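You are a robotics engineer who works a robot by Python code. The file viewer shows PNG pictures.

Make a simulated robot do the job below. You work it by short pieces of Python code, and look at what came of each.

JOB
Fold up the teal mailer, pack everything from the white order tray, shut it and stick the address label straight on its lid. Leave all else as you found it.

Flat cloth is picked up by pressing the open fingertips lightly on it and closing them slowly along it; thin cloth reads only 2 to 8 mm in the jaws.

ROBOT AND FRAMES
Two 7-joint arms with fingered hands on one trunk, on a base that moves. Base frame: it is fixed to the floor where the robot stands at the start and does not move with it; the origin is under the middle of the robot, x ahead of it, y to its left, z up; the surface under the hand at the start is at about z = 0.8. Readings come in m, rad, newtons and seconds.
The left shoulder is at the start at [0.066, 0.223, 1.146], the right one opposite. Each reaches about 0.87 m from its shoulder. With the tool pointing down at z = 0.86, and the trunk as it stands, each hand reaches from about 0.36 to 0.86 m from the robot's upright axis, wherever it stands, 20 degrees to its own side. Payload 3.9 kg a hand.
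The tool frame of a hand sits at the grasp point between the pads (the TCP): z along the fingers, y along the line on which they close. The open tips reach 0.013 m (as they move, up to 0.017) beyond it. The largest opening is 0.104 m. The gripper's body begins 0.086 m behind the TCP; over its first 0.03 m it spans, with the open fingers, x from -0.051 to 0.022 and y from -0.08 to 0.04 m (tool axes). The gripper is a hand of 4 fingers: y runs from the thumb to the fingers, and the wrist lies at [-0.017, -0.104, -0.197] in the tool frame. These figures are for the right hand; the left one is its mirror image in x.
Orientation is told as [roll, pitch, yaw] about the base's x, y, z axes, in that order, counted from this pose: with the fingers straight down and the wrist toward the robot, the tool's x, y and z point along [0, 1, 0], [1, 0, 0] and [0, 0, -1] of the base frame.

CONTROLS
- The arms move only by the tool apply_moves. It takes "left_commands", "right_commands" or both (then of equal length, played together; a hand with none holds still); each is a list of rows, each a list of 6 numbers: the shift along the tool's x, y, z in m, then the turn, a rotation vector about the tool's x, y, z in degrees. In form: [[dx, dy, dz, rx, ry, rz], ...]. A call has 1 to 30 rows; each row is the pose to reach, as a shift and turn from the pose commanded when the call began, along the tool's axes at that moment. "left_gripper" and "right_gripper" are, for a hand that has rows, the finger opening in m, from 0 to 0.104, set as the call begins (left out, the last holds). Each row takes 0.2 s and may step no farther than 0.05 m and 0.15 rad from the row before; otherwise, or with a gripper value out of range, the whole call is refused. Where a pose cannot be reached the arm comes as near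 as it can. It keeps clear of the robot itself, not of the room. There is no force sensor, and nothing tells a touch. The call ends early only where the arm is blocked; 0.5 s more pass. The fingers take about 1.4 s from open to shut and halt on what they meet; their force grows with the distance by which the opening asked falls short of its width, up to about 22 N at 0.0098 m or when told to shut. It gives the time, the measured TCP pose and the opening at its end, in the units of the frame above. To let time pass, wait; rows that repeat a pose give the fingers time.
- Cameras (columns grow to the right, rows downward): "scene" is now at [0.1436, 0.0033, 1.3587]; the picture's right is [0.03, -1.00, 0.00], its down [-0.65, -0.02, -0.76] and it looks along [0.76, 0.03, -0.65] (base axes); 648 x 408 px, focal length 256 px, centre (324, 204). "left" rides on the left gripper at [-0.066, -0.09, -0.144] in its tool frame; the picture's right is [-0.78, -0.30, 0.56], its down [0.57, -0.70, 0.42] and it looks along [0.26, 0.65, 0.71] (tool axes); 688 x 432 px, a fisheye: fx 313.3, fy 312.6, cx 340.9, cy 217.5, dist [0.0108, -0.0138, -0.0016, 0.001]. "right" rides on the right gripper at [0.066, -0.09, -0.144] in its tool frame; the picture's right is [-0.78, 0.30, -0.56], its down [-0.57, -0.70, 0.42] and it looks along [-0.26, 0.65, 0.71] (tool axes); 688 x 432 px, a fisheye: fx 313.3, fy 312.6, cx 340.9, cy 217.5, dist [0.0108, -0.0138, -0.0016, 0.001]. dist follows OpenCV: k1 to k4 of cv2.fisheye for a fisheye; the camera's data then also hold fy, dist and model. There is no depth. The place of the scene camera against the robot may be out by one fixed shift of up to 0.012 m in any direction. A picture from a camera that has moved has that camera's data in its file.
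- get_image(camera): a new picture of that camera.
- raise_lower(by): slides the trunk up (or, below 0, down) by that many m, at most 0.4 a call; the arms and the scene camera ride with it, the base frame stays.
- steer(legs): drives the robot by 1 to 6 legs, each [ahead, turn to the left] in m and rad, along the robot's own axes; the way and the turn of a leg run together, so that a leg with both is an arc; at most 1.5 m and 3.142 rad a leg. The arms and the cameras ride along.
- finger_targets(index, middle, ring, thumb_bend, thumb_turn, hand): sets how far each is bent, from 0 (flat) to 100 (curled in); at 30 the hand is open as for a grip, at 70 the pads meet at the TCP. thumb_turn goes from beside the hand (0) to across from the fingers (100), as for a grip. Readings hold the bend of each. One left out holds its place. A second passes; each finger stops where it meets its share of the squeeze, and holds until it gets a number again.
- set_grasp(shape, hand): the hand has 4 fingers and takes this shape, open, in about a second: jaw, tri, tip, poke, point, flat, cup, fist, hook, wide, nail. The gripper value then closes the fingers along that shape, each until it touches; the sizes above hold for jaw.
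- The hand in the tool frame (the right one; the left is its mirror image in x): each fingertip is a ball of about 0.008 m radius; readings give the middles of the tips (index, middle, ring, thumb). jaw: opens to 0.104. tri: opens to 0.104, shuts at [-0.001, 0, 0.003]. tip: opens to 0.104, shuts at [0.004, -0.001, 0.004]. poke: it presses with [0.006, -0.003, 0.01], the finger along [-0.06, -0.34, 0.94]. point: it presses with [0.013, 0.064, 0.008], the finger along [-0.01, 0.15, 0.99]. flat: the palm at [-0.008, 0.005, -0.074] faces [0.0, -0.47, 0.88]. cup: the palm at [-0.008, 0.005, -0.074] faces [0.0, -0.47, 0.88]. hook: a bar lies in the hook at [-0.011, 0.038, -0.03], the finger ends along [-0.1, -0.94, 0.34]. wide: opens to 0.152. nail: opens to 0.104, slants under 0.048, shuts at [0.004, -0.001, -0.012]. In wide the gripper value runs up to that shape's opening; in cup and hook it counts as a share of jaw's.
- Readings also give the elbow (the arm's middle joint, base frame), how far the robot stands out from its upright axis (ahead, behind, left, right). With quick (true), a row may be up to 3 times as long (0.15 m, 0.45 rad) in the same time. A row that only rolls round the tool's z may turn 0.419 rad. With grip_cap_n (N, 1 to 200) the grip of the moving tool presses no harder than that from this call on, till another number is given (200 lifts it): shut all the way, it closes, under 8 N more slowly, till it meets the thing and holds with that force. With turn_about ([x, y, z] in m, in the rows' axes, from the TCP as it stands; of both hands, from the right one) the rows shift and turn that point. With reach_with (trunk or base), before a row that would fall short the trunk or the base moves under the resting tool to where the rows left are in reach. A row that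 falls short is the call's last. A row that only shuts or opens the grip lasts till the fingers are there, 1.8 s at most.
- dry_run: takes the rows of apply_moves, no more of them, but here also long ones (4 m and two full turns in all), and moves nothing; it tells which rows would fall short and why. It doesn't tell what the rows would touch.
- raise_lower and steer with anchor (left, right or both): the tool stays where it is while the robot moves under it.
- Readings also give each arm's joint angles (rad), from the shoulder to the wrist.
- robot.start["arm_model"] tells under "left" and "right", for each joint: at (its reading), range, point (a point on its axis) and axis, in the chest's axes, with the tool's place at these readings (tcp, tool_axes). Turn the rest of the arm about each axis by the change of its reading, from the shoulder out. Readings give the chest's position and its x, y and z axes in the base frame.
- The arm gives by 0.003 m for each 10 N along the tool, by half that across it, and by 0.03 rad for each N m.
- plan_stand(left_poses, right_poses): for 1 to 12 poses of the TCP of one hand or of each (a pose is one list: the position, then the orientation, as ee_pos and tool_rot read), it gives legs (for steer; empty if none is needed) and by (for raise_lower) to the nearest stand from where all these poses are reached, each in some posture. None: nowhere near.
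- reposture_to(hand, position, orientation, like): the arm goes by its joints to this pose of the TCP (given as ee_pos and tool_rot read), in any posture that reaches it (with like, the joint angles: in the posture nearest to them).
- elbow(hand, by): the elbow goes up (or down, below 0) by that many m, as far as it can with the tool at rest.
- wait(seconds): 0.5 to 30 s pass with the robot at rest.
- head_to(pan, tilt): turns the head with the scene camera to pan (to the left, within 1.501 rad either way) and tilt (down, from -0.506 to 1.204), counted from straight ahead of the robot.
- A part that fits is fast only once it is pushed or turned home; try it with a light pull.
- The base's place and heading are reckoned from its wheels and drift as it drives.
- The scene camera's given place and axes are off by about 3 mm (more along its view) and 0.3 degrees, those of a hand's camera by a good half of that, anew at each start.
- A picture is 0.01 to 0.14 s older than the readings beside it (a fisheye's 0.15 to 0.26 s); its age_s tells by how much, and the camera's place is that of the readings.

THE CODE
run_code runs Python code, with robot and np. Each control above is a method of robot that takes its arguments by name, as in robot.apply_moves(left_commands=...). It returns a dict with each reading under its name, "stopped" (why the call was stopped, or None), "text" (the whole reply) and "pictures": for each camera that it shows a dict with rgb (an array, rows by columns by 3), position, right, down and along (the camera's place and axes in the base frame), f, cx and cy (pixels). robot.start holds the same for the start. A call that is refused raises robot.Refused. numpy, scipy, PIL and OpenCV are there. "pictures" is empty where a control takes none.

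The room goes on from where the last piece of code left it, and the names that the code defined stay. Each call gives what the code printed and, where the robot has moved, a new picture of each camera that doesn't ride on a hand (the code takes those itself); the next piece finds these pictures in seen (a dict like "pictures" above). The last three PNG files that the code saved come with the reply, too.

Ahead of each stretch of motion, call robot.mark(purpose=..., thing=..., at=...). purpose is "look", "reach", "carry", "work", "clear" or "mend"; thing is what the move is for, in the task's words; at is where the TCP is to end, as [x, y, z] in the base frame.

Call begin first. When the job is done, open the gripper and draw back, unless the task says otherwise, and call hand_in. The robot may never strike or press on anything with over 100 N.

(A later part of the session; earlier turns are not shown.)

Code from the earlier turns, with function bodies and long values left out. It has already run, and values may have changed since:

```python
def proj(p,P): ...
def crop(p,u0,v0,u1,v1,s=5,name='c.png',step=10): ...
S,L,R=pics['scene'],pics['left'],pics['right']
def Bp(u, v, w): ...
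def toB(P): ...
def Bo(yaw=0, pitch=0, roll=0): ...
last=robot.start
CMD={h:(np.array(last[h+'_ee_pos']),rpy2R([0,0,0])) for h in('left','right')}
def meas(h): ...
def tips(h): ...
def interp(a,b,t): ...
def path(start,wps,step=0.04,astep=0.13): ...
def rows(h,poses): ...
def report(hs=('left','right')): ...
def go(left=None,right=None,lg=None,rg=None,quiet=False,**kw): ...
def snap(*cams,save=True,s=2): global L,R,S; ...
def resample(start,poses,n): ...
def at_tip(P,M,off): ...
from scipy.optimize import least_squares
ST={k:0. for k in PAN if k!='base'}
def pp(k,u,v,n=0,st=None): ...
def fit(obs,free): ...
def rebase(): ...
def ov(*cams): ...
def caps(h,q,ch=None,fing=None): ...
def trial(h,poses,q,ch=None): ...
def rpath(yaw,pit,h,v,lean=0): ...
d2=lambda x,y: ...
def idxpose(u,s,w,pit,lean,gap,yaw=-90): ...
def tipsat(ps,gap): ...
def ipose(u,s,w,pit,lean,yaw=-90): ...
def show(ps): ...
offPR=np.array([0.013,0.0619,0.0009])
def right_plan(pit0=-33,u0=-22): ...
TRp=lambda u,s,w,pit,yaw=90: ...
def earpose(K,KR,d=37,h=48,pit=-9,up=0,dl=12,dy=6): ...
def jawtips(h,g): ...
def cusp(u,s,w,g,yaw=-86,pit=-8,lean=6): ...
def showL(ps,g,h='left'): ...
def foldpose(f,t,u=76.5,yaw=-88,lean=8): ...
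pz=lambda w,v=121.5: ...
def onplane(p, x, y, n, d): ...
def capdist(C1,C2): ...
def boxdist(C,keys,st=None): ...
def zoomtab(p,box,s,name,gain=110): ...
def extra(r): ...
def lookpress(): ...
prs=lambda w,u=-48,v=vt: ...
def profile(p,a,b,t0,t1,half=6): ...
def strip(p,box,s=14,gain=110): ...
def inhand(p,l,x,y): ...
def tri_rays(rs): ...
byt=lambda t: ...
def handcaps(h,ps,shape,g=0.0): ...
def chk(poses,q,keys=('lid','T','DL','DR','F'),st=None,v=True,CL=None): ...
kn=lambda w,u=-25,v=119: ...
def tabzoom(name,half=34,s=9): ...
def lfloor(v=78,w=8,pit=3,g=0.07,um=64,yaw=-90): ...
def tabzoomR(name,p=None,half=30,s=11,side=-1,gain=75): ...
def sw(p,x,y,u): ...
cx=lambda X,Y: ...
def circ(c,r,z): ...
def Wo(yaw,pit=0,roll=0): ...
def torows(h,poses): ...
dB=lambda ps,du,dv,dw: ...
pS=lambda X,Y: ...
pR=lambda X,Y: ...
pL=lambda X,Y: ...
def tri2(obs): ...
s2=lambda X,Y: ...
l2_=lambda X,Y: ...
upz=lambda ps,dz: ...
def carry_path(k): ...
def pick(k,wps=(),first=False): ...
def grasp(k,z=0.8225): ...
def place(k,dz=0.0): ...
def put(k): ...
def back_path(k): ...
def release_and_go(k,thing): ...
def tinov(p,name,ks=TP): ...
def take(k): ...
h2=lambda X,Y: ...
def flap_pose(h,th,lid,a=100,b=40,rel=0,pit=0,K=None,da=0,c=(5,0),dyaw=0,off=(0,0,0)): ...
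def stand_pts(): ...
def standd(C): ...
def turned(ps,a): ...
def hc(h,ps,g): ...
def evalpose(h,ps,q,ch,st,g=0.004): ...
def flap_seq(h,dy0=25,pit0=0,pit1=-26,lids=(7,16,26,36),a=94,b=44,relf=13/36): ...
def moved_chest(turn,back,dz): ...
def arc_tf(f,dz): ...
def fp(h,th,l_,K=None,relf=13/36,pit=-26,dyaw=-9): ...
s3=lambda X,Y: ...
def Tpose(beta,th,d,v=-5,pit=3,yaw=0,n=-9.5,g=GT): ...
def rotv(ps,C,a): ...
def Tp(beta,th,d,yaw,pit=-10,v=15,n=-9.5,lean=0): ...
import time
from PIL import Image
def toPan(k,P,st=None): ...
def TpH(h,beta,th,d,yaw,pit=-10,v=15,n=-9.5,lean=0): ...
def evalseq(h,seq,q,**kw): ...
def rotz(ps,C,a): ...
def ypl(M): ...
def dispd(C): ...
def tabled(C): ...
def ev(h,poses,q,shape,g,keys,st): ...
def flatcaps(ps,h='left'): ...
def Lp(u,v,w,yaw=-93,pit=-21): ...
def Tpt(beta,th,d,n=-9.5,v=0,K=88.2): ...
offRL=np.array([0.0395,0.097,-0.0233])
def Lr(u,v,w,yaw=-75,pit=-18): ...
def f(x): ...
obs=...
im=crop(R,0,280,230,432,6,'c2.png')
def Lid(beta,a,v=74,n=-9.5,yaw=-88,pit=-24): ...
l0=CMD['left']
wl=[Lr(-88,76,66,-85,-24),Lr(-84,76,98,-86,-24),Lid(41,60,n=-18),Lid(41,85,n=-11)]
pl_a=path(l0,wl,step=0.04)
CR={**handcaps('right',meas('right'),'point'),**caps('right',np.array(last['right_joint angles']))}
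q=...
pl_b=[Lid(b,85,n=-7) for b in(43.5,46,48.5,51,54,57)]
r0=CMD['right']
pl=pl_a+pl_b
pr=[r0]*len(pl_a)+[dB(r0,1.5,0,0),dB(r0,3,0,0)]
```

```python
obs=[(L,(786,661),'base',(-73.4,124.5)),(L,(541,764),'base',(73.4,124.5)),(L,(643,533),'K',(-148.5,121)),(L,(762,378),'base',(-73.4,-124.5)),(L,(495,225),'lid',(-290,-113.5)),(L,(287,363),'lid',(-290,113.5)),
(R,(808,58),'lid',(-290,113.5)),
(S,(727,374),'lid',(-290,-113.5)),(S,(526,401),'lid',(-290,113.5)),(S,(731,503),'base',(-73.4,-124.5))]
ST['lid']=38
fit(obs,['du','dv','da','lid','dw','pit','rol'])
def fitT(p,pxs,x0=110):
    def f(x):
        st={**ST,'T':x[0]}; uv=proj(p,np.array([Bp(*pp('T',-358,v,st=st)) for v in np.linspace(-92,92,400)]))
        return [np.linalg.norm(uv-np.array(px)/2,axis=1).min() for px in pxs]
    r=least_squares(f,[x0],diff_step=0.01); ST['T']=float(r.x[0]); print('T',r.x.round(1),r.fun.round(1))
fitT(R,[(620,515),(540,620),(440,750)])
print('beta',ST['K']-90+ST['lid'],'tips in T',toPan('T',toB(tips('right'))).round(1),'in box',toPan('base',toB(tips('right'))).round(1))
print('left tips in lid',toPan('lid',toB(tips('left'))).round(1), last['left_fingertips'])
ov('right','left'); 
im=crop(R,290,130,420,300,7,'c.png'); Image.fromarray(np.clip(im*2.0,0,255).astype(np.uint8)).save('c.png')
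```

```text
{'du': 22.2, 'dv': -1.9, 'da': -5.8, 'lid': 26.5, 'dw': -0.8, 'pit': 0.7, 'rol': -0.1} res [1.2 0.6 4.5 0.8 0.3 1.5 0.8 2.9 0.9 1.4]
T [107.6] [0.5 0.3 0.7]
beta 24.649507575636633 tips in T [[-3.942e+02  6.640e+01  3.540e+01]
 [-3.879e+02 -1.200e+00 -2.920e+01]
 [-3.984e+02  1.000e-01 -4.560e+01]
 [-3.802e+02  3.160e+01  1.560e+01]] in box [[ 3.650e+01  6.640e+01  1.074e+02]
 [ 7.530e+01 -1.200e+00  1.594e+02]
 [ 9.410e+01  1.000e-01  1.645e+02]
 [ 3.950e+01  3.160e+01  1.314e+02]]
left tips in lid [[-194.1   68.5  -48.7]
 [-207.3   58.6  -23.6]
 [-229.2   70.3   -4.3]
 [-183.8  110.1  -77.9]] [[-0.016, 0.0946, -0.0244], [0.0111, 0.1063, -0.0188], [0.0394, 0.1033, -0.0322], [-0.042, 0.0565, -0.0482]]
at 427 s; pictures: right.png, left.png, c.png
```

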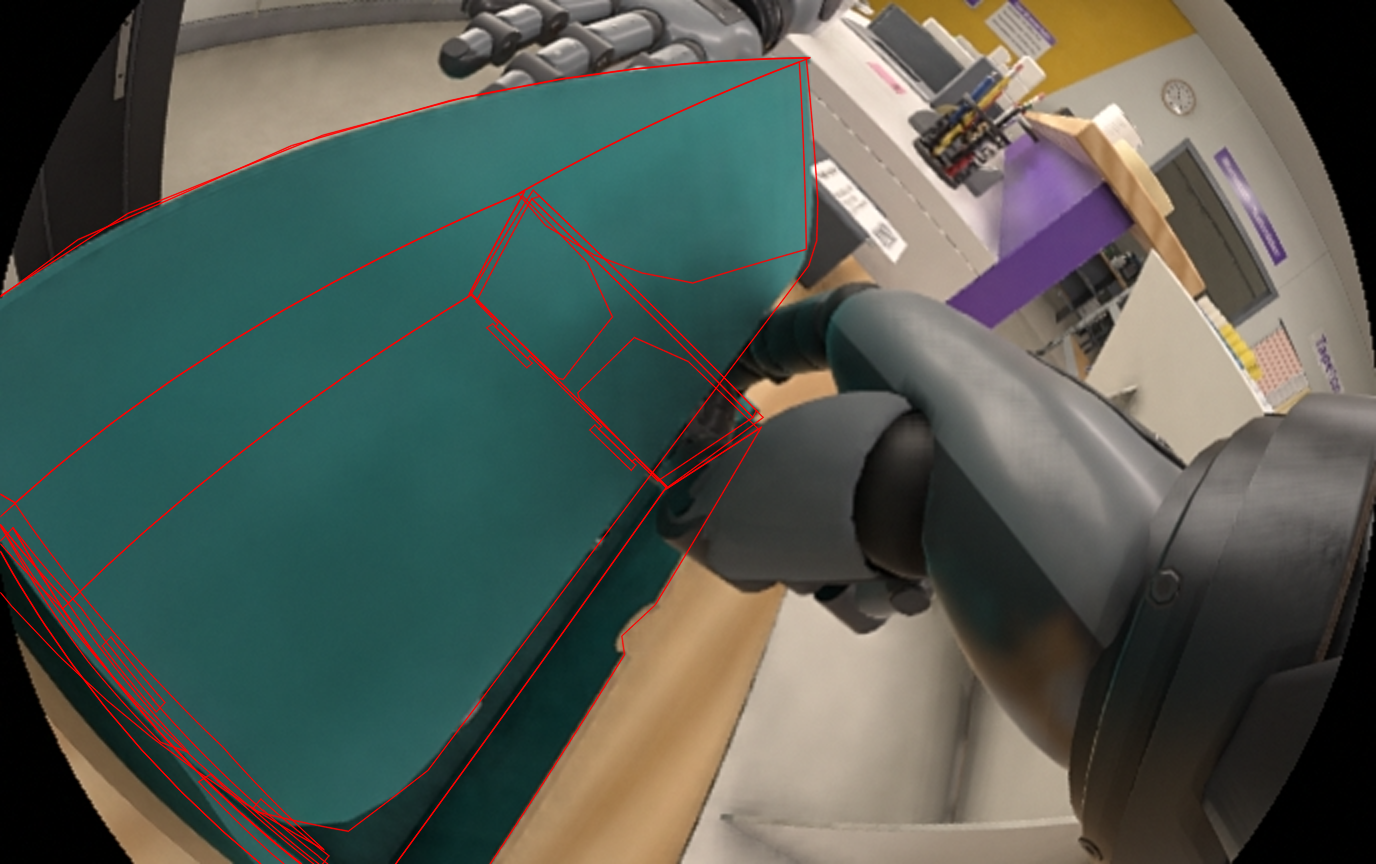

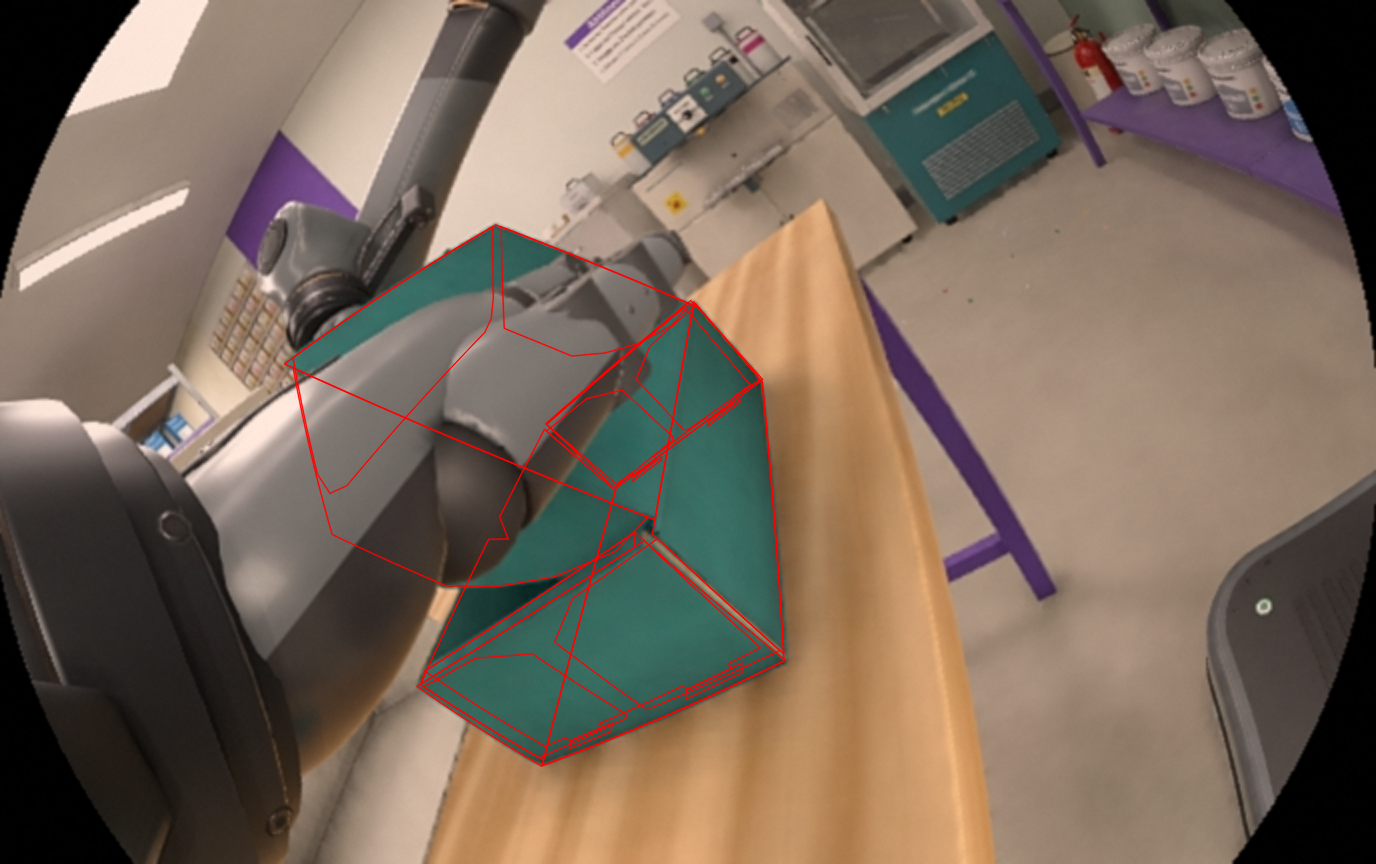

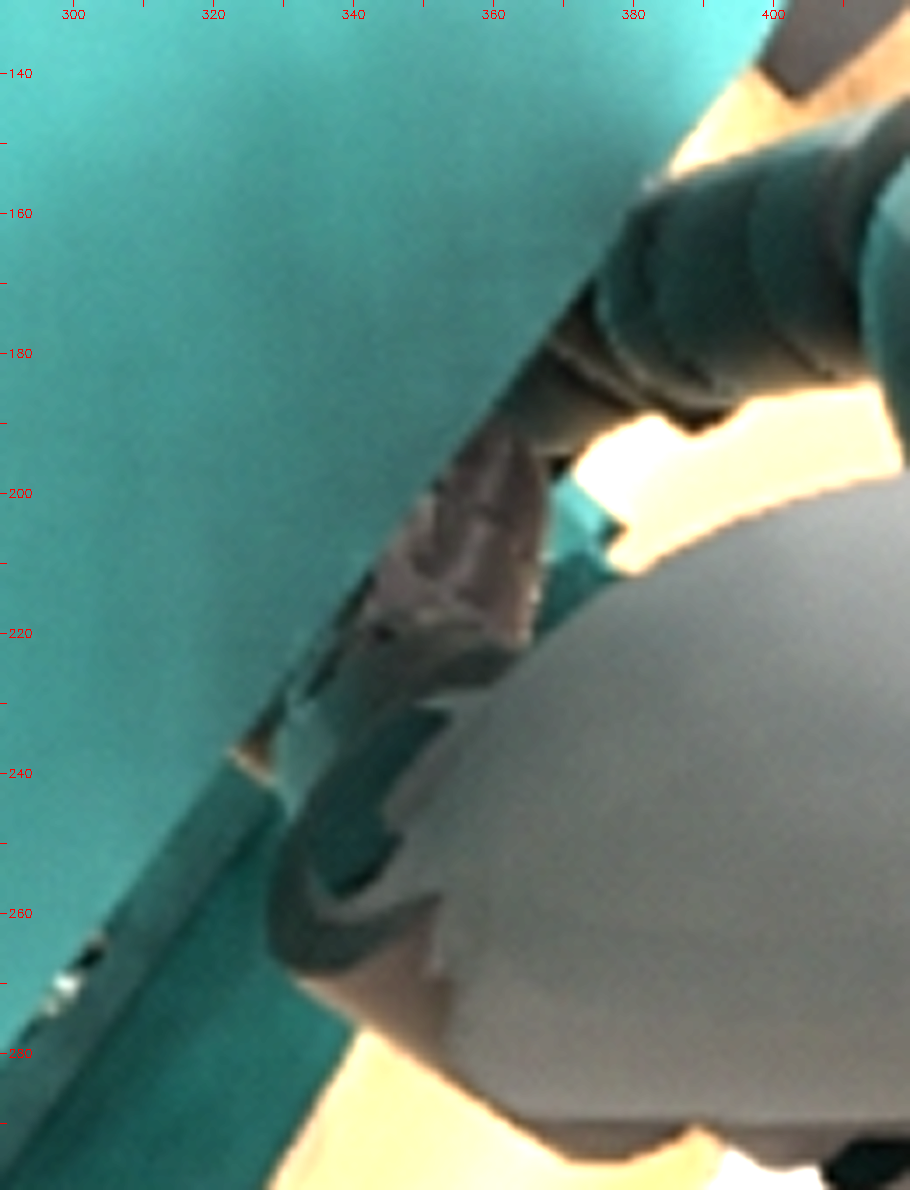

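```python
rebase(); ST.update(dw=0,pit=0,rol=0); report()
print('left cmd ring tip',toB(CMD['left'][0]+CMD['left'][1]@offRL).round(1),ypl(CMD['left'][1]),ypl(CMD['right'][1]))
crop(S,330,175,390,265,12,'c.png'); crop(L,200,230,400,390,6,'c2.png')
r0=CMD['right']; tipR=tips('right')[0]; qr=np.array(last['right_joint angles'])
wr=[dB(r0,18,0,0),dB(rotz(r0,tipR,-3),42,0,10),dB(rotz(r0,tipR,-8),46,0,60),dB(rotz(r0,tipR,-14),44,0,115)]
pr=path(r0,wr,step=0.03); q=qr
for ps in pr:
    o,q=trial('right',[ps],q); A={**handcaps('right',ps,'point'),**caps('right',q)}
    print(toB(ps[0]+ps[1]@offPR).round(),[boxdist(A,['T'],{**ST,'lid':30.8,'T':t})[:2] for t in (95,75,57)],standd(A),o.round(2)[0])
```

```text
{'c': array([ 0.63242505, -0.17947689]), 'a': 16.39191777664093, 'z': 0.8035}
left tcpB [-89.2 143.7  73.3] errB [-2.2 -1.9  5.8] aerr [-1.8 -2.9 -1.6] gap 0.0962 flat bend [0.0, 0.0, 0.0, 33.0, 0.0]
   tipsB [[-99.2, 68.7, 137.2], [-70.9, 58.8, 138.4], [-44.1, 70.5, 149.9], [-130.0, 110.4, 140.4]] q [0.897, 1.55, -1.812, 2.173, 0.489, 0.389, 0.326]
right tcpB [ 63.7   7.7 102.1] errB [-1.  -1.5 -2.4] aerr [-0.2  0.3 -0.3] gap 0.0 point bend [29.0, 100.0, 100.0, 99.0, 87.0]
   tipsB [[37.9, 66.6, 106.0], [77.4, -0.9, 157.6], [96.2, 0.4, 162.4], [41.2, 31.8, 130.0]] q [1.354, 0.489, -1.695, 0.855, -0.569, 1.105, 1.426]
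left cmd ring tip [-37.1  72.5 128.2] [-82.2 -24.   -0. ] [102.  -4.   0.]
[ 57.  67. 108.] [(3, 'pI'), (-5, 'palmI'), (0, 'palmI')] (54, 'wrist') [7.63 0.   0.67 0.7 ]
[ 81.  67. 118.] [(25, 'pI'), (18, 'pI'), (16, 'palmI')] (39, 'wrist') [5.83 0.   0.53 0.56]
[ 83.  67. 143.] [(25, 't2'), (17, 'pI'), (17, 'pI')] (46, 'wrist') [12.4   0.    0.66  0.7 ]
[ 85.  67. 168.] [(29, 'dI'), (17, 't2'), (16, 't2')] (59, 'wrist') [18.21  0.    0.76  0.8 ]
[ 84.  67. 195.] [(41, 'dI'), (21, 'dI'), (16, 'dI')] (64, 'palmR') [25.5   0.    0.88  0.92]
[ 83.  67. 223.] [(62, 'dI'), (39, 'dI'), (22, 'dI')] (74, 'palmR') [32.15  0.    0.91  1.01]
at 427 s; pictures: c.png, c2.png
```

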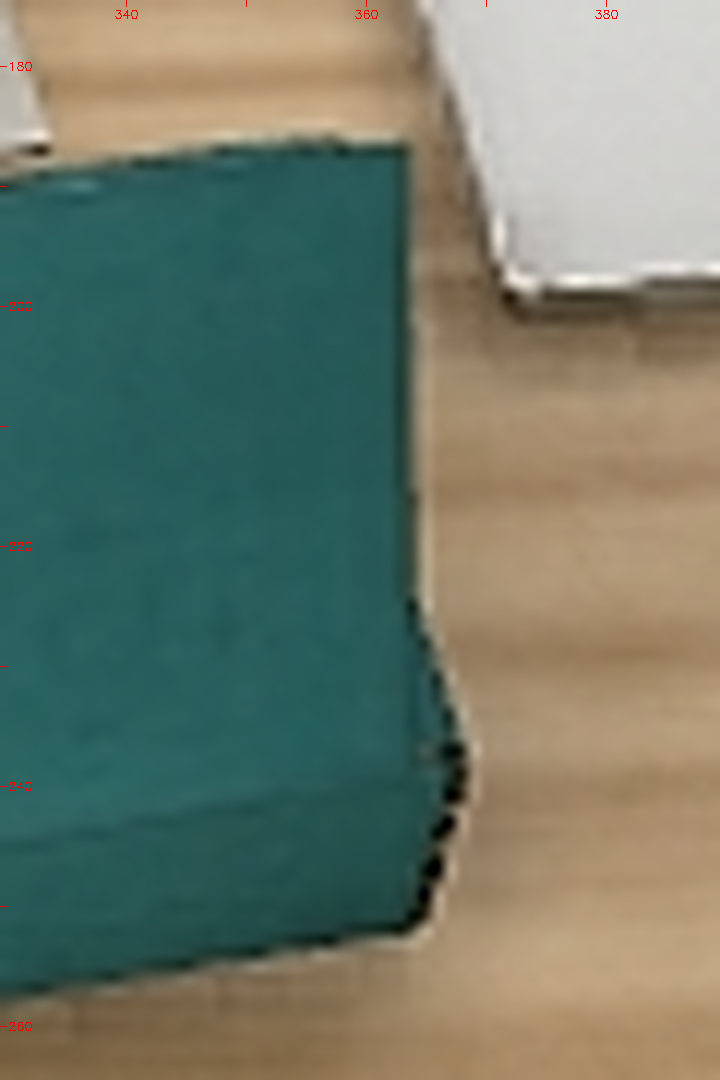

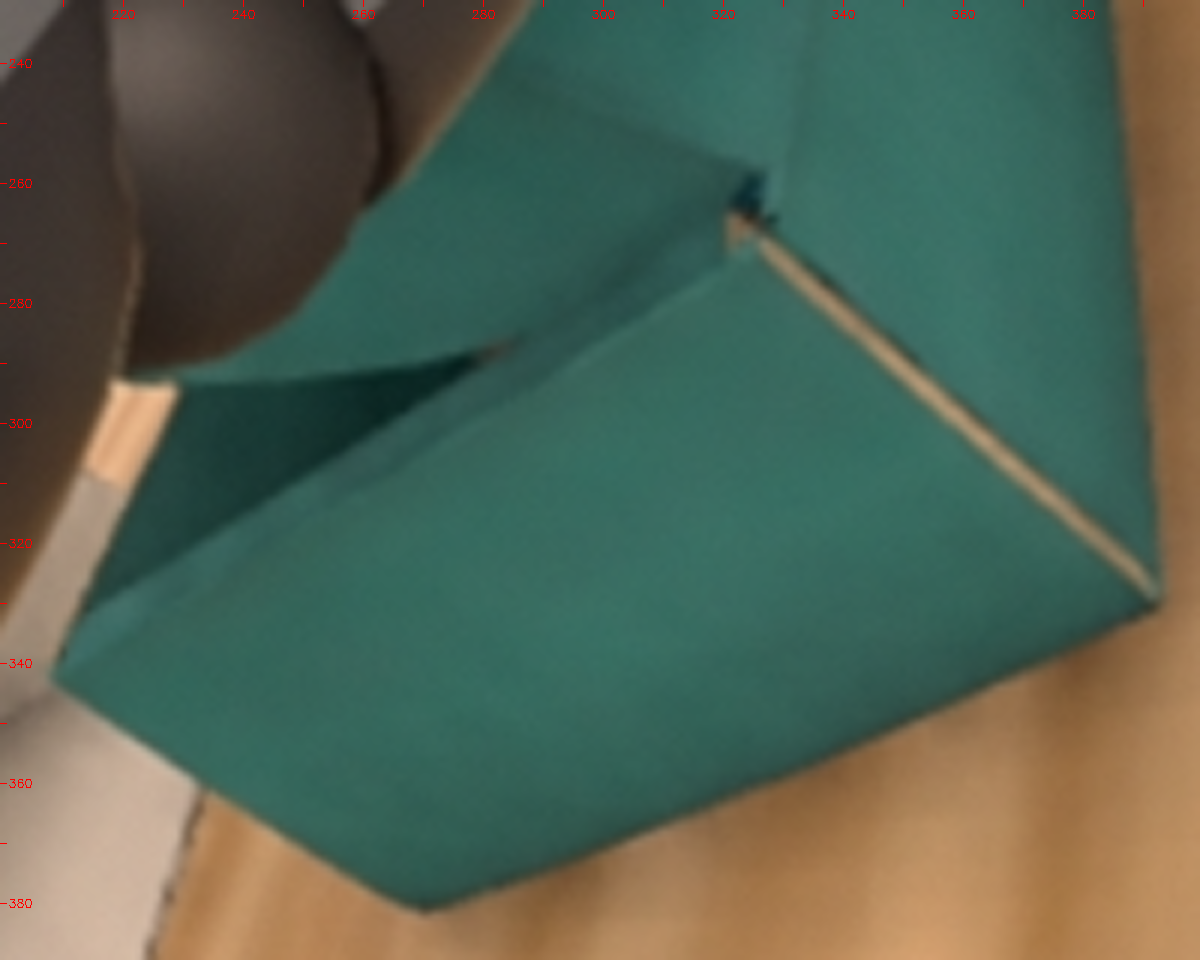

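```python
wr=[dB(rotz(r0,tipR,-1.5),14,0,0),dB(rotz(r0,tipR,-3),28,0,3),dB(rotz(r0,tipR,-5),40,0,12)]
pr_a=resample(r0,wr,4)
l0=CMD['left']; lt=Lid(30.5,81,v=72,n=-6,yaw=-82.2)
pl=[interp(l0,lt,t) for t in (0.35,0.65,0.88,1.0)]
for ps in pr_a:
    o,q=trial('right',[ps],qr); A={**handcaps('right',ps,'point'),**caps('right',q)}; print(standd(A),o.round(2)[0])
robot.mark(purpose='mend',thing='teal mailer, free the tuck flap',at=pr_a[-1][0].round(3).tolist())
go(left=pl,right=pr_a)
time.sleep(0.3); snap('scene','left','right')
ST.update(lid=31.5,T=65); ov('left','right')
```

```text
(64, 'wrist') [12.13  0.    0.77  0.8 ]
(57, 'wrist') [11.28  0.    0.71  0.74]
(51, 'wrist') [10.85  0.    0.66  0.69]
(46, 'wrist') [11.4   0.    0.63  0.67]
left tcpB [-88.3 146.7  85.9] errB [ 0.4  1.6 -2.3] aerr [-0.8 -0.4 -0.1] gap 0.0962 flat bend [0.0, 0.0, 9.0, 33.0, 0.0]
   tipsB [[-94.1, 69.6, 147.8], [-65.5, 60.4, 147.7], [-40.9, 79.2, 135.4], [-125.9, 110.3, 153.4]] q [0.97, 1.593, -1.854, 2.213, 0.438, 0.354, 0.44]
right tcpB [ 99.4   5.5 115.2] errB [-0.3 -1.6 -1.3] aerr [ 0.2  0.3 -0. ] gap 0.0 point bend [29.0, 100.0, 100.0, 99.0, 87.0]
   tipsB [[78.5, 66.2, 119.5], [112.1, -4.6, 170.7], [131.0, -4.8, 175.5], [78.8, 31.1, 143.2]] q [1.37, 0.412, -1.691, 0.686, -0.529, 1.145, 1.443]
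at 428 s; pictures: scene, scene.png, left.png, right.png
```

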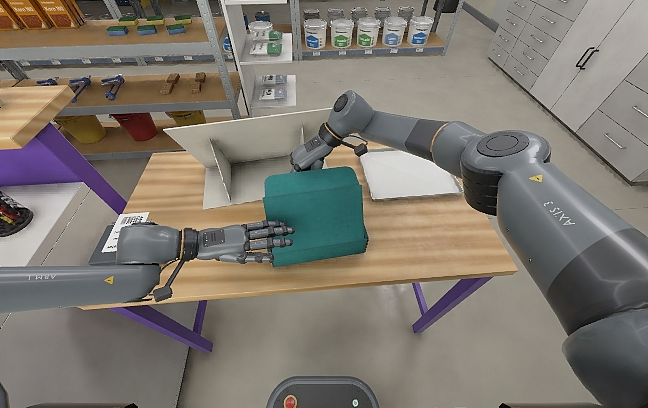

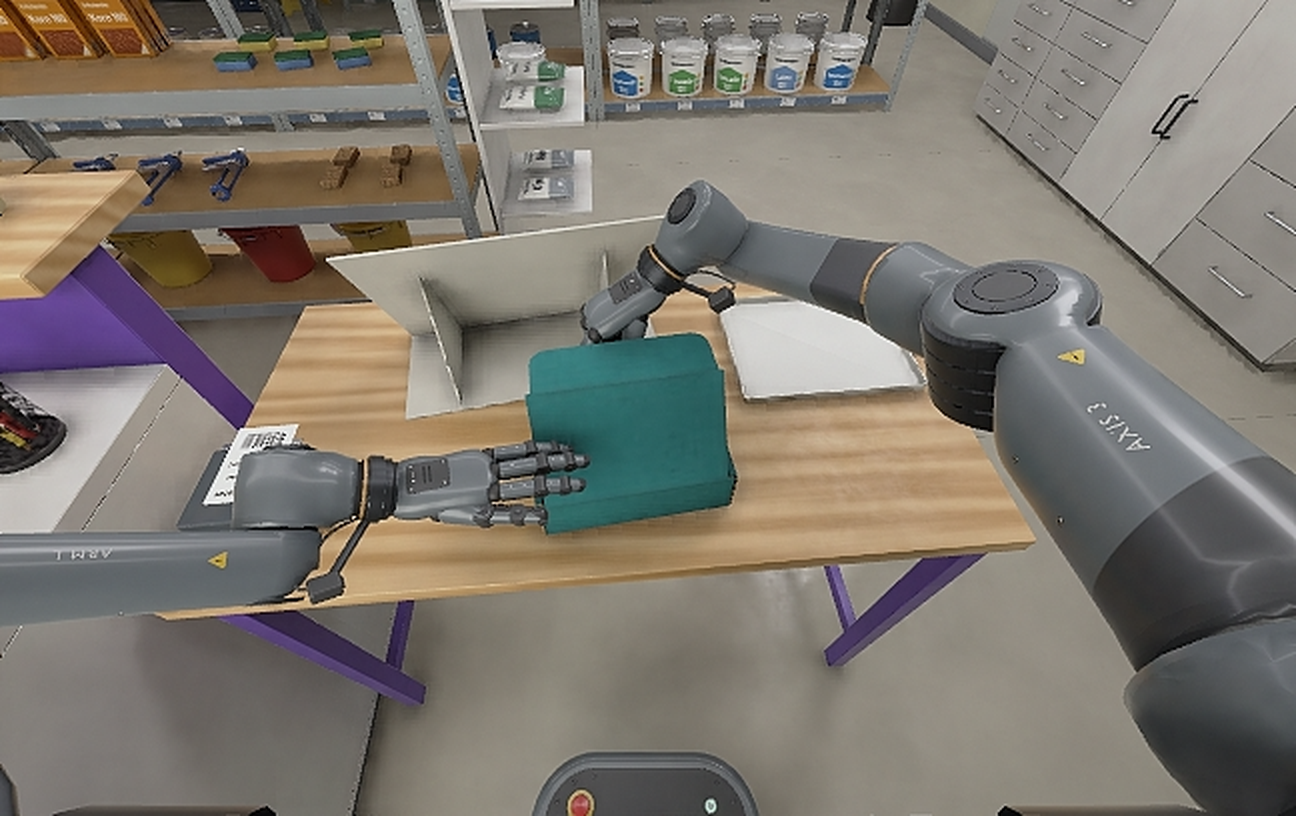

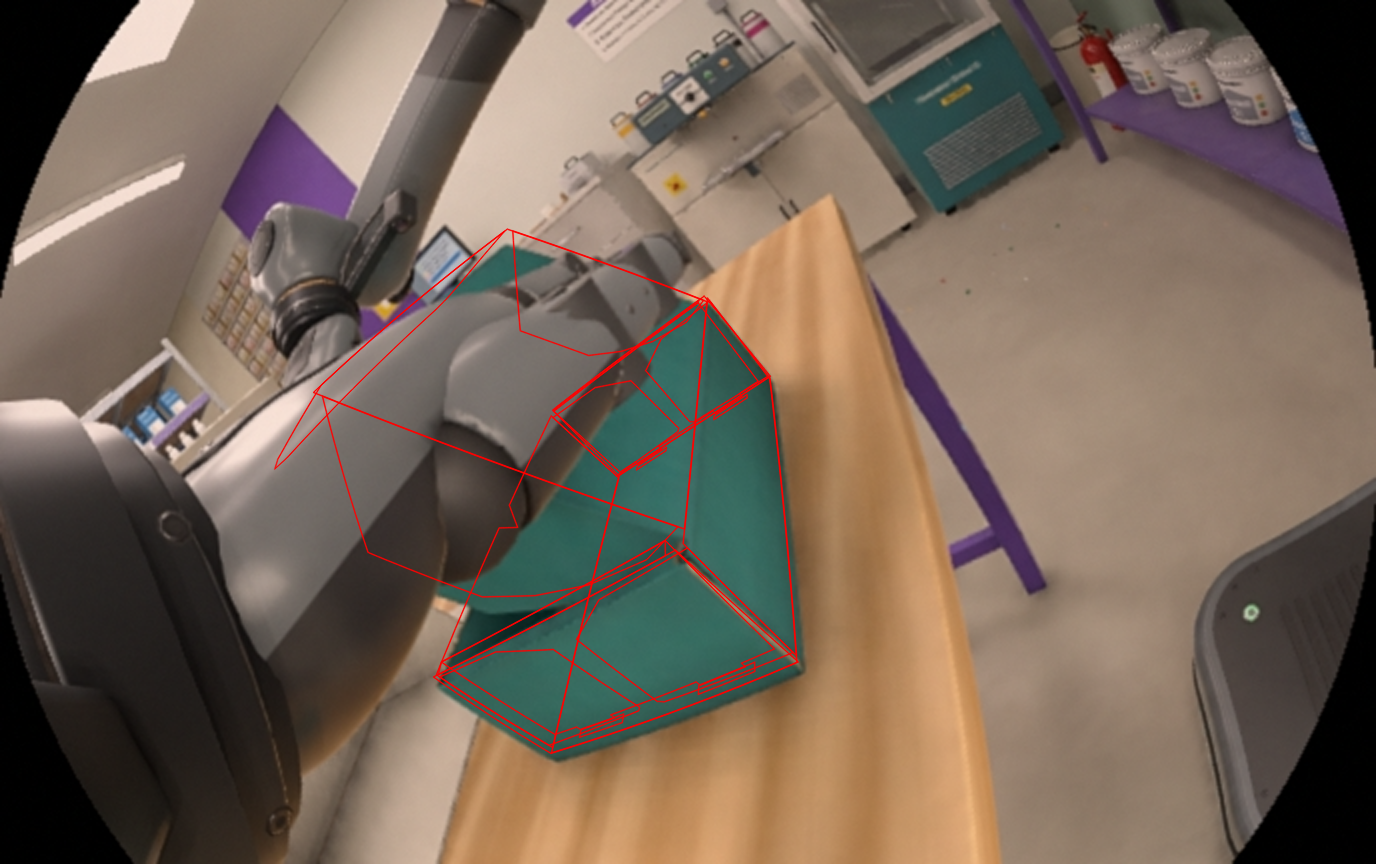

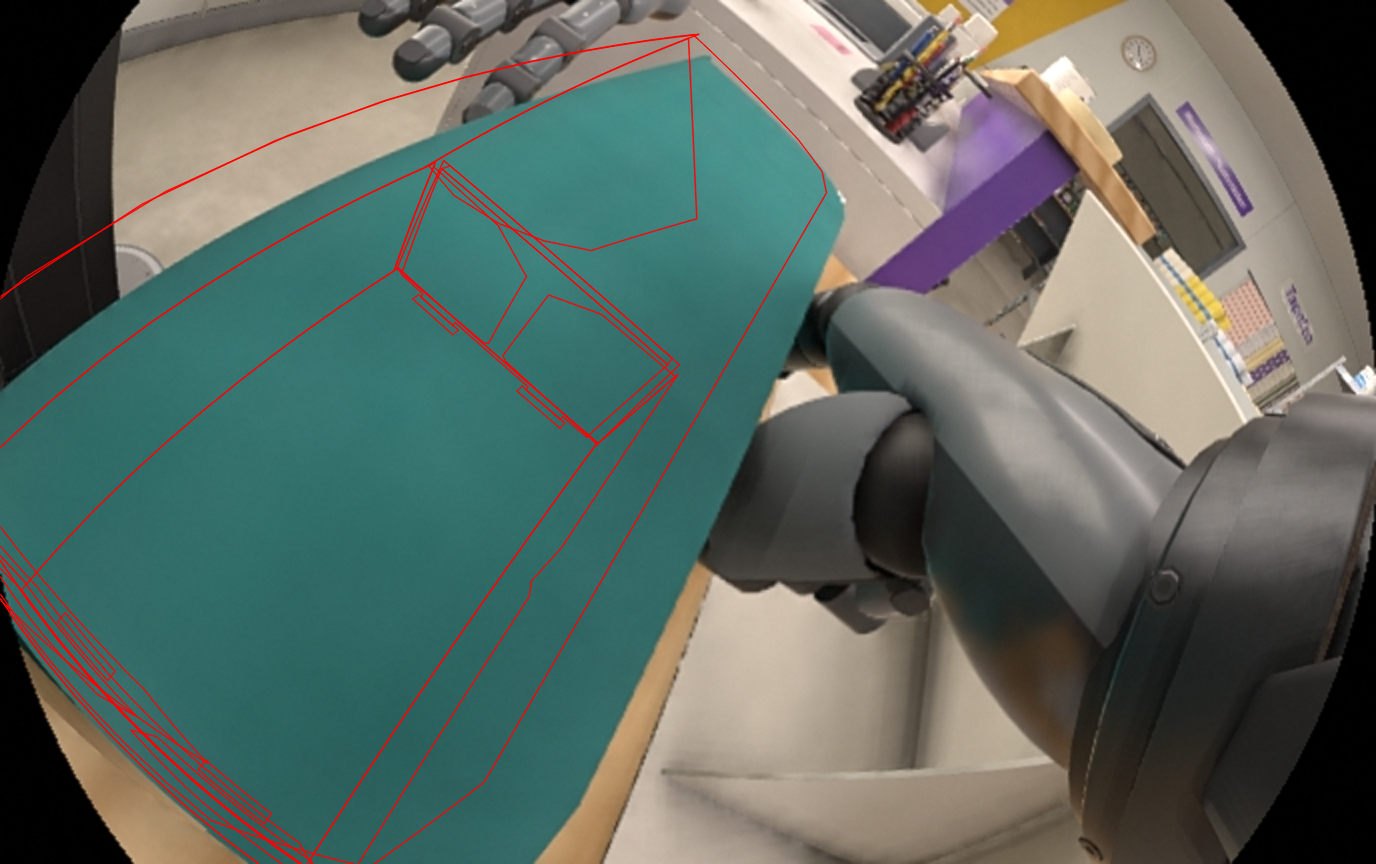

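```python
obs=[(L,(803,672),'base',(-73.4,124.5)),(L,(557,761),'base',(73.4,124.5)),(L,(681,558),'K',(-148.5,121)),(L,(769,378),'base',(-73.4,-124.5)),(L,(507,245),'lid',(-290,-113.5)),
(R,(708,56),'lid',(-290,113.5)),
(S,(724,371),'lid',(-290,-113.5)),(S,(526,395),'lid',(-290,113.5)),(S,(729,504),'base',(-73.4,-124.5)),(S,(548,533),'base',(-73.4,124.5))]
fit(obs,['du','dv','da','lid']); rebase()
fitT(R,[(790,350),(720,510),(600,770)],60)
print('beta',ST['K']-90+ST['lid'],'edge',pp('T',-358,0).round(1)); report()
print('left tips in lid',toPan('lid',toB(tips('left'))).round(1), last['left_fingertips'])
A={**handcaps('right',meas('right'),'point'),**caps('right',np.array(last['right_joint angles']))}
print([(k,boxdist({k:v},['T'])[0]) for k,v in A.items()])
ov('right','scene')
```

```text
{'du': -1.2, 'dv': 5.4, 'da': -0.1, 'lid': 35.4} res [1.7 3.3 2.6 1.1 2.3 1.2 0.2 1.  1.4 2. ]
{'c': array([ 0.62973571, -0.17458753]), 'a': 16.31641115927547, 'z': 0.8035}
T [51.1] [0.9 0.6 0.9]
beta 33.59700581117607 edge [ 70.2   0.  199.2]
left tcpB [-87.3 141.1  85.9] errB [ 0.4  1.6 -2.3] aerr [-0.8 -0.4 -0.1] gap 0.0962 flat bend [0.0, 0.0, 9.0, 33.0, 0.0]
   tipsB [[-93.0, 64.1, 147.8], [-64.4, 54.9, 147.7], [-39.8, 73.7, 135.4], [-124.8, 104.7, 153.4]] q [0.97, 1.593, -1.854, 2.213, 0.438, 0.354, 0.44]
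right tcpB [1.006e+02 1.000e-01 1.152e+02] errB [-0.3 -1.6 -1.3] aerr [ 0.2  0.3 -0. ] gap 0.0 point bend [29.0, 100.0, 100.0, 99.0, 87.0]
   tipsB [[79.6, 60.9, 119.5], [113.3, -9.9, 170.7], [132.2, -10.1, 175.5], [79.9, 25.8, 143.2]] q [1.37, 0.412, -1.691, 0.686, -0.529, 1.145, 1.443]
left tips in lid [[-199.6   64.1  -54.6]
 [-215.3   54.9  -30.7]
 [-218.7   73.7   -3.4]
 [-186.6  104.7  -84.1]] [[-0.016, 0.0946, -0.0244], [0.0111, 0.1063, -0.0188], [0.038, 0.0872, -0.0141], [-0.042, 0.0565, -0.0482]]
[('pI', 7), ('dI', 33), ('pM', 28), ('dM', 49), ('pR', 50), ('dR', 63), ('t1', 14), ('t2', 38), ('fore', 72), ('hub', 69), ('elb', 161), ('upper', 237), ('wrist', 37), ('cam', 41), ('mount', 53), ('palmI', 1), ('palmR', 42)]
at 428 s; pictures: right.png, scene.png
```

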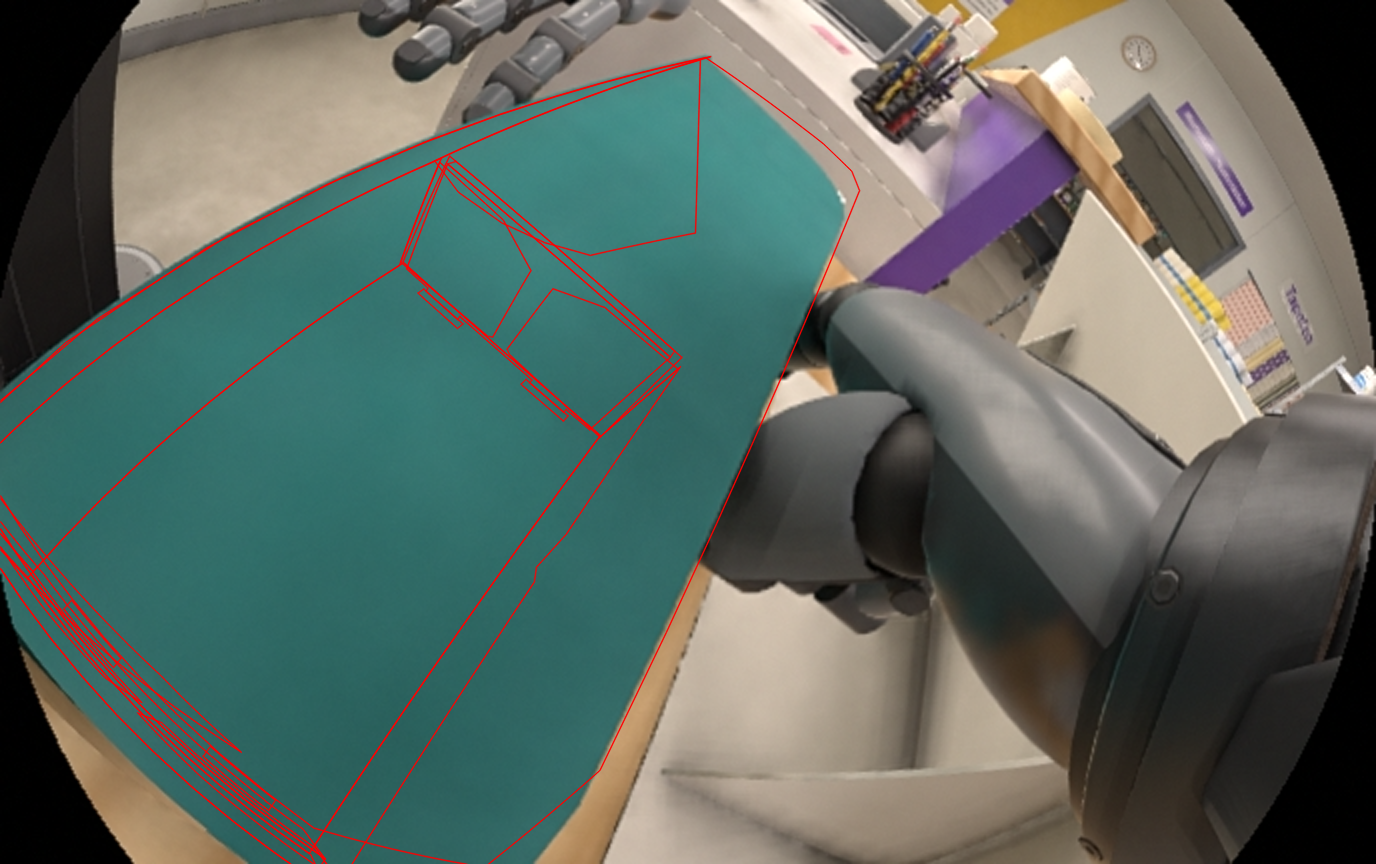

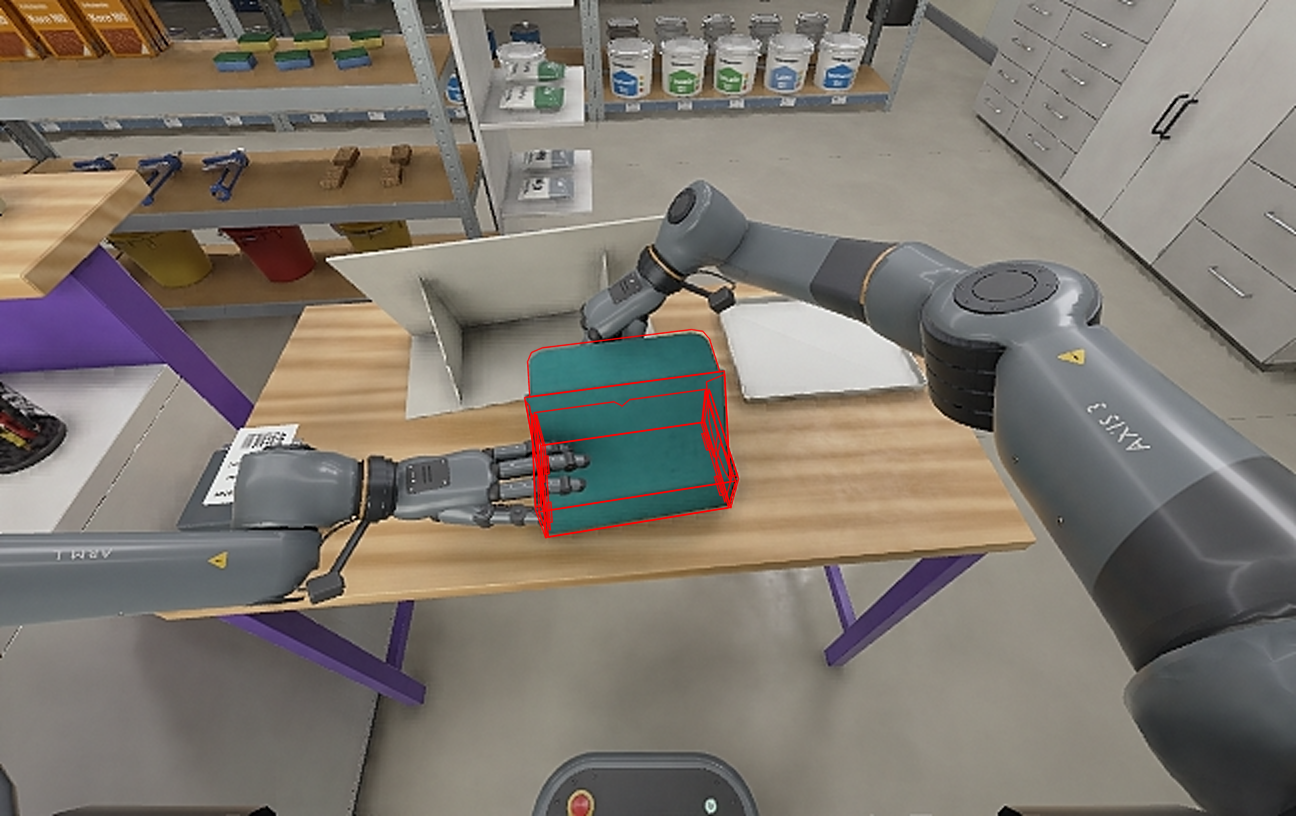

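```python
r0=CMD['right']; tipR=tips('right')[0]; qr=np.array(last['right_joint angles'])
wristR=r0[0]+r0[1]@np.array([-0.017,-0.104,-0.197])
b1=dB(rotv(r0,wristR,-5),3,0,12); b2=dB(rotz(rotv(r0,wristR,-6),tipR,-4),4,0,58); b3=dB(rotz(rotv(r0,wristR,-4),tipR,-9),2,0,103)
b4=Tp(38,52,44,82,pit=-4,v=60,n=-24)
pr=path(r0,[b1,b2,b3,b4],step=0.03); q=qr
for ps in pr:
    o,q=trial('right',[ps],q); A={**handcaps('right',ps,'point'),**caps('right',q)}
    print(toB(ps[0]+ps[1]@offPR).round(),boxdist(A,['T']),boxdist({k:A[k] for k in('t1','t2')},['T']),standd(A),o.round(2)[0])
evalseq('right',[(44,55,44,82),(49,80,44,89),(52,104,44,96),(60,106,44,98),(66,104,44,98)],q,v=60,pit=-4,n=-7)
```

```text
[100.  62. 128.] (16, 'palmI', 'T') (26, 't1', 'T') (40, 'wrist') [12.54  0.    0.64  0.67]
[102.  61. 151.] (20, 'pI', 'T') (22, 't1', 'T') (50, 'wrist') [17.7   0.    0.74  0.78]
[104.  60. 174.] (19, 't2', 'T') (19, 't2', 'T') (52, 'palmR') [22.37  0.    0.82  0.86]
[100.  60. 197.] (21, 'dI', 'T') (23, 't2', 'T') (58, 'palmR') [27.93  0.    0.91  0.95]
[ 95.  59. 220.] (24, 'dI', 'T') (39, 't2', 'T') (68, 'pR') [33.18  0.    0.91  1.03]
[ 75.  60. 215.] (9, 'dI', 'T') (32, 't2', 'T') (86, 'palmR') [41.09  0.    0.9   1.18]
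[ 55.  60. 211.] (4, 'dI', 'T') (29, 't2', 'T') (104, 'palmR') [48.08  0.    0.88  1.31]
(44, 55, 44, 82) [45.21  0.    0.88  1.21] (94, 'dI', 'F') (21, 't2', 'T') (64, 'palmI', 'T') (90, 'palmR')
(49, 80, 44, 89) [31.7   0.    0.89  1.02] (62, 'dI', 'F') (14, 't2', 'T') (51, 'palmI', 'T') (79, 'wrist')
(52, 104, 44, 96) [20.16  0.    0.86  0.9 ] (44, 'dI', 'F') (8, 't2', 'T') (34, 'palmI', 'T') (69, 'wrist')
(60, 106, 44, 98) [14.08  0.    0.73  0.77] (23, 'dI', 'F') (5, 't2', 'T') (27, 'palmI', 'T') (59, 'wrist')
(66, 104, 44, 98) [11.89  0.    0.66  0.69] (9, 'dI', 'F') (3, 't2', 'T') (25, 'palmI', 'T') (54, 'wrist')
at 428 s; pictures: none, as the robot has not moved
```

```python
def lidP(beta,a=70,n=-3.5): return pp('lid',-148.5-a,0,n,{**ST,'K':88.2,'lid':beta+1.8})
l0=CMD['left']; L0=(l0,33.6)
def Ll(beta,a=70): return dB(L0[0],*(lidP(beta,a)-lidP(L0[1])))
b4=Tp(44,55,46,85,pit=-4,v=60,n=-26); b5=Tp(50,58,48,86,pit=-4,v=60,n=-9)
pr1=path(r0,[b1,b2,b3],step=0.03); n1=len(pr1)
pr2=resample(b3,[b4,b5],6)
pl=[l0]*(n1-1)+[Ll(b) for b in (37,40.5,44,47,49,50,50)]
q=qr
for ps,b in zip(pr2,(37,40.5,44,47,49,50)):
    A=handcaps('right',ps,'point'); print(toB(ps[0]+ps[1]@offPR).round(),boxdist(A,['T','lid'],{**ST,'lid':b+1.8,'T':52}),boxdist(A,['T','lid'],{**ST,'lid':b-4,'T':52}))
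robot.mark(purpose='work',thing='teal mailer, lid and tuck flap',at=b5[0].round(3).tolist())
go(left=pl,right=pr1+pr2); print(last['left_fingertips'])
time.sleep(0.3); snap('scene','left','right')
ST.update(lid=51.8,T=58); ov('left','right')
```

```text
[ 88.  60. 212.] (16, 'dI', 'T') (16, 'dI', 'T')
[ 80.  60. 203.] (15, 'dI', 'T') (3, 'dI', 'T')
[ 72.  60. 195.] (15, 'dI', 'T') (1, 'dI', 'T')
[ 75.  60. 183.] (10, 'dI', 'T') (-4, 'dI', 'T')
[ 78.  60. 172.] (4, 'dI', 'T') (-7, 'dI', 'T')
[ 81.  60. 160.] (-4, 'dI', 'T') (-4, 'dI', 'T')
left tcpB [-72.2 139.8  75.3] errB [-0.   0.3 -0.3] aerr [-0.6 -0.1  0.1] gap 0.0962 flat bend [0.0, 0.0, 1.0, 33.0, 0.0]
   tipsB [[-77.3, 62.5, 137.0], [-48.6, 53.4, 136.7], [-22.3, 68.5, 136.5], [-109.2, 103.0, 142.8]] q [0.97, 1.534, -1.85, 2.138, 0.45, 0.368, 0.452]
right tcpB [ 89.5  -2.9 154.6] errB [-0.3 -0.3 -1.7] aerr [ 0.3  0.2 -0.1] gap 0.0 point bend [29.0, 100.0, 100.0, 99.0, 87.0]
   tipsB [[80.7, 60.8, 158.8], [100.0, -15.1, 210.1], [118.5, -19.1, 215.0], [74.2, 26.3, 182.6]] q [1.424, 0.627, -1.667, 1.035, -0.593, 0.929, 1.717]
[[-0.016, 0.0946, -0.0244], [0.0111, 0.1063, -0.0188], [0.0393, 0.0961, -0.0234], [-0.042, 0.0565, -0.0482]]
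at 431 s; pictures: scene, scene.png, left.png, right.png
```

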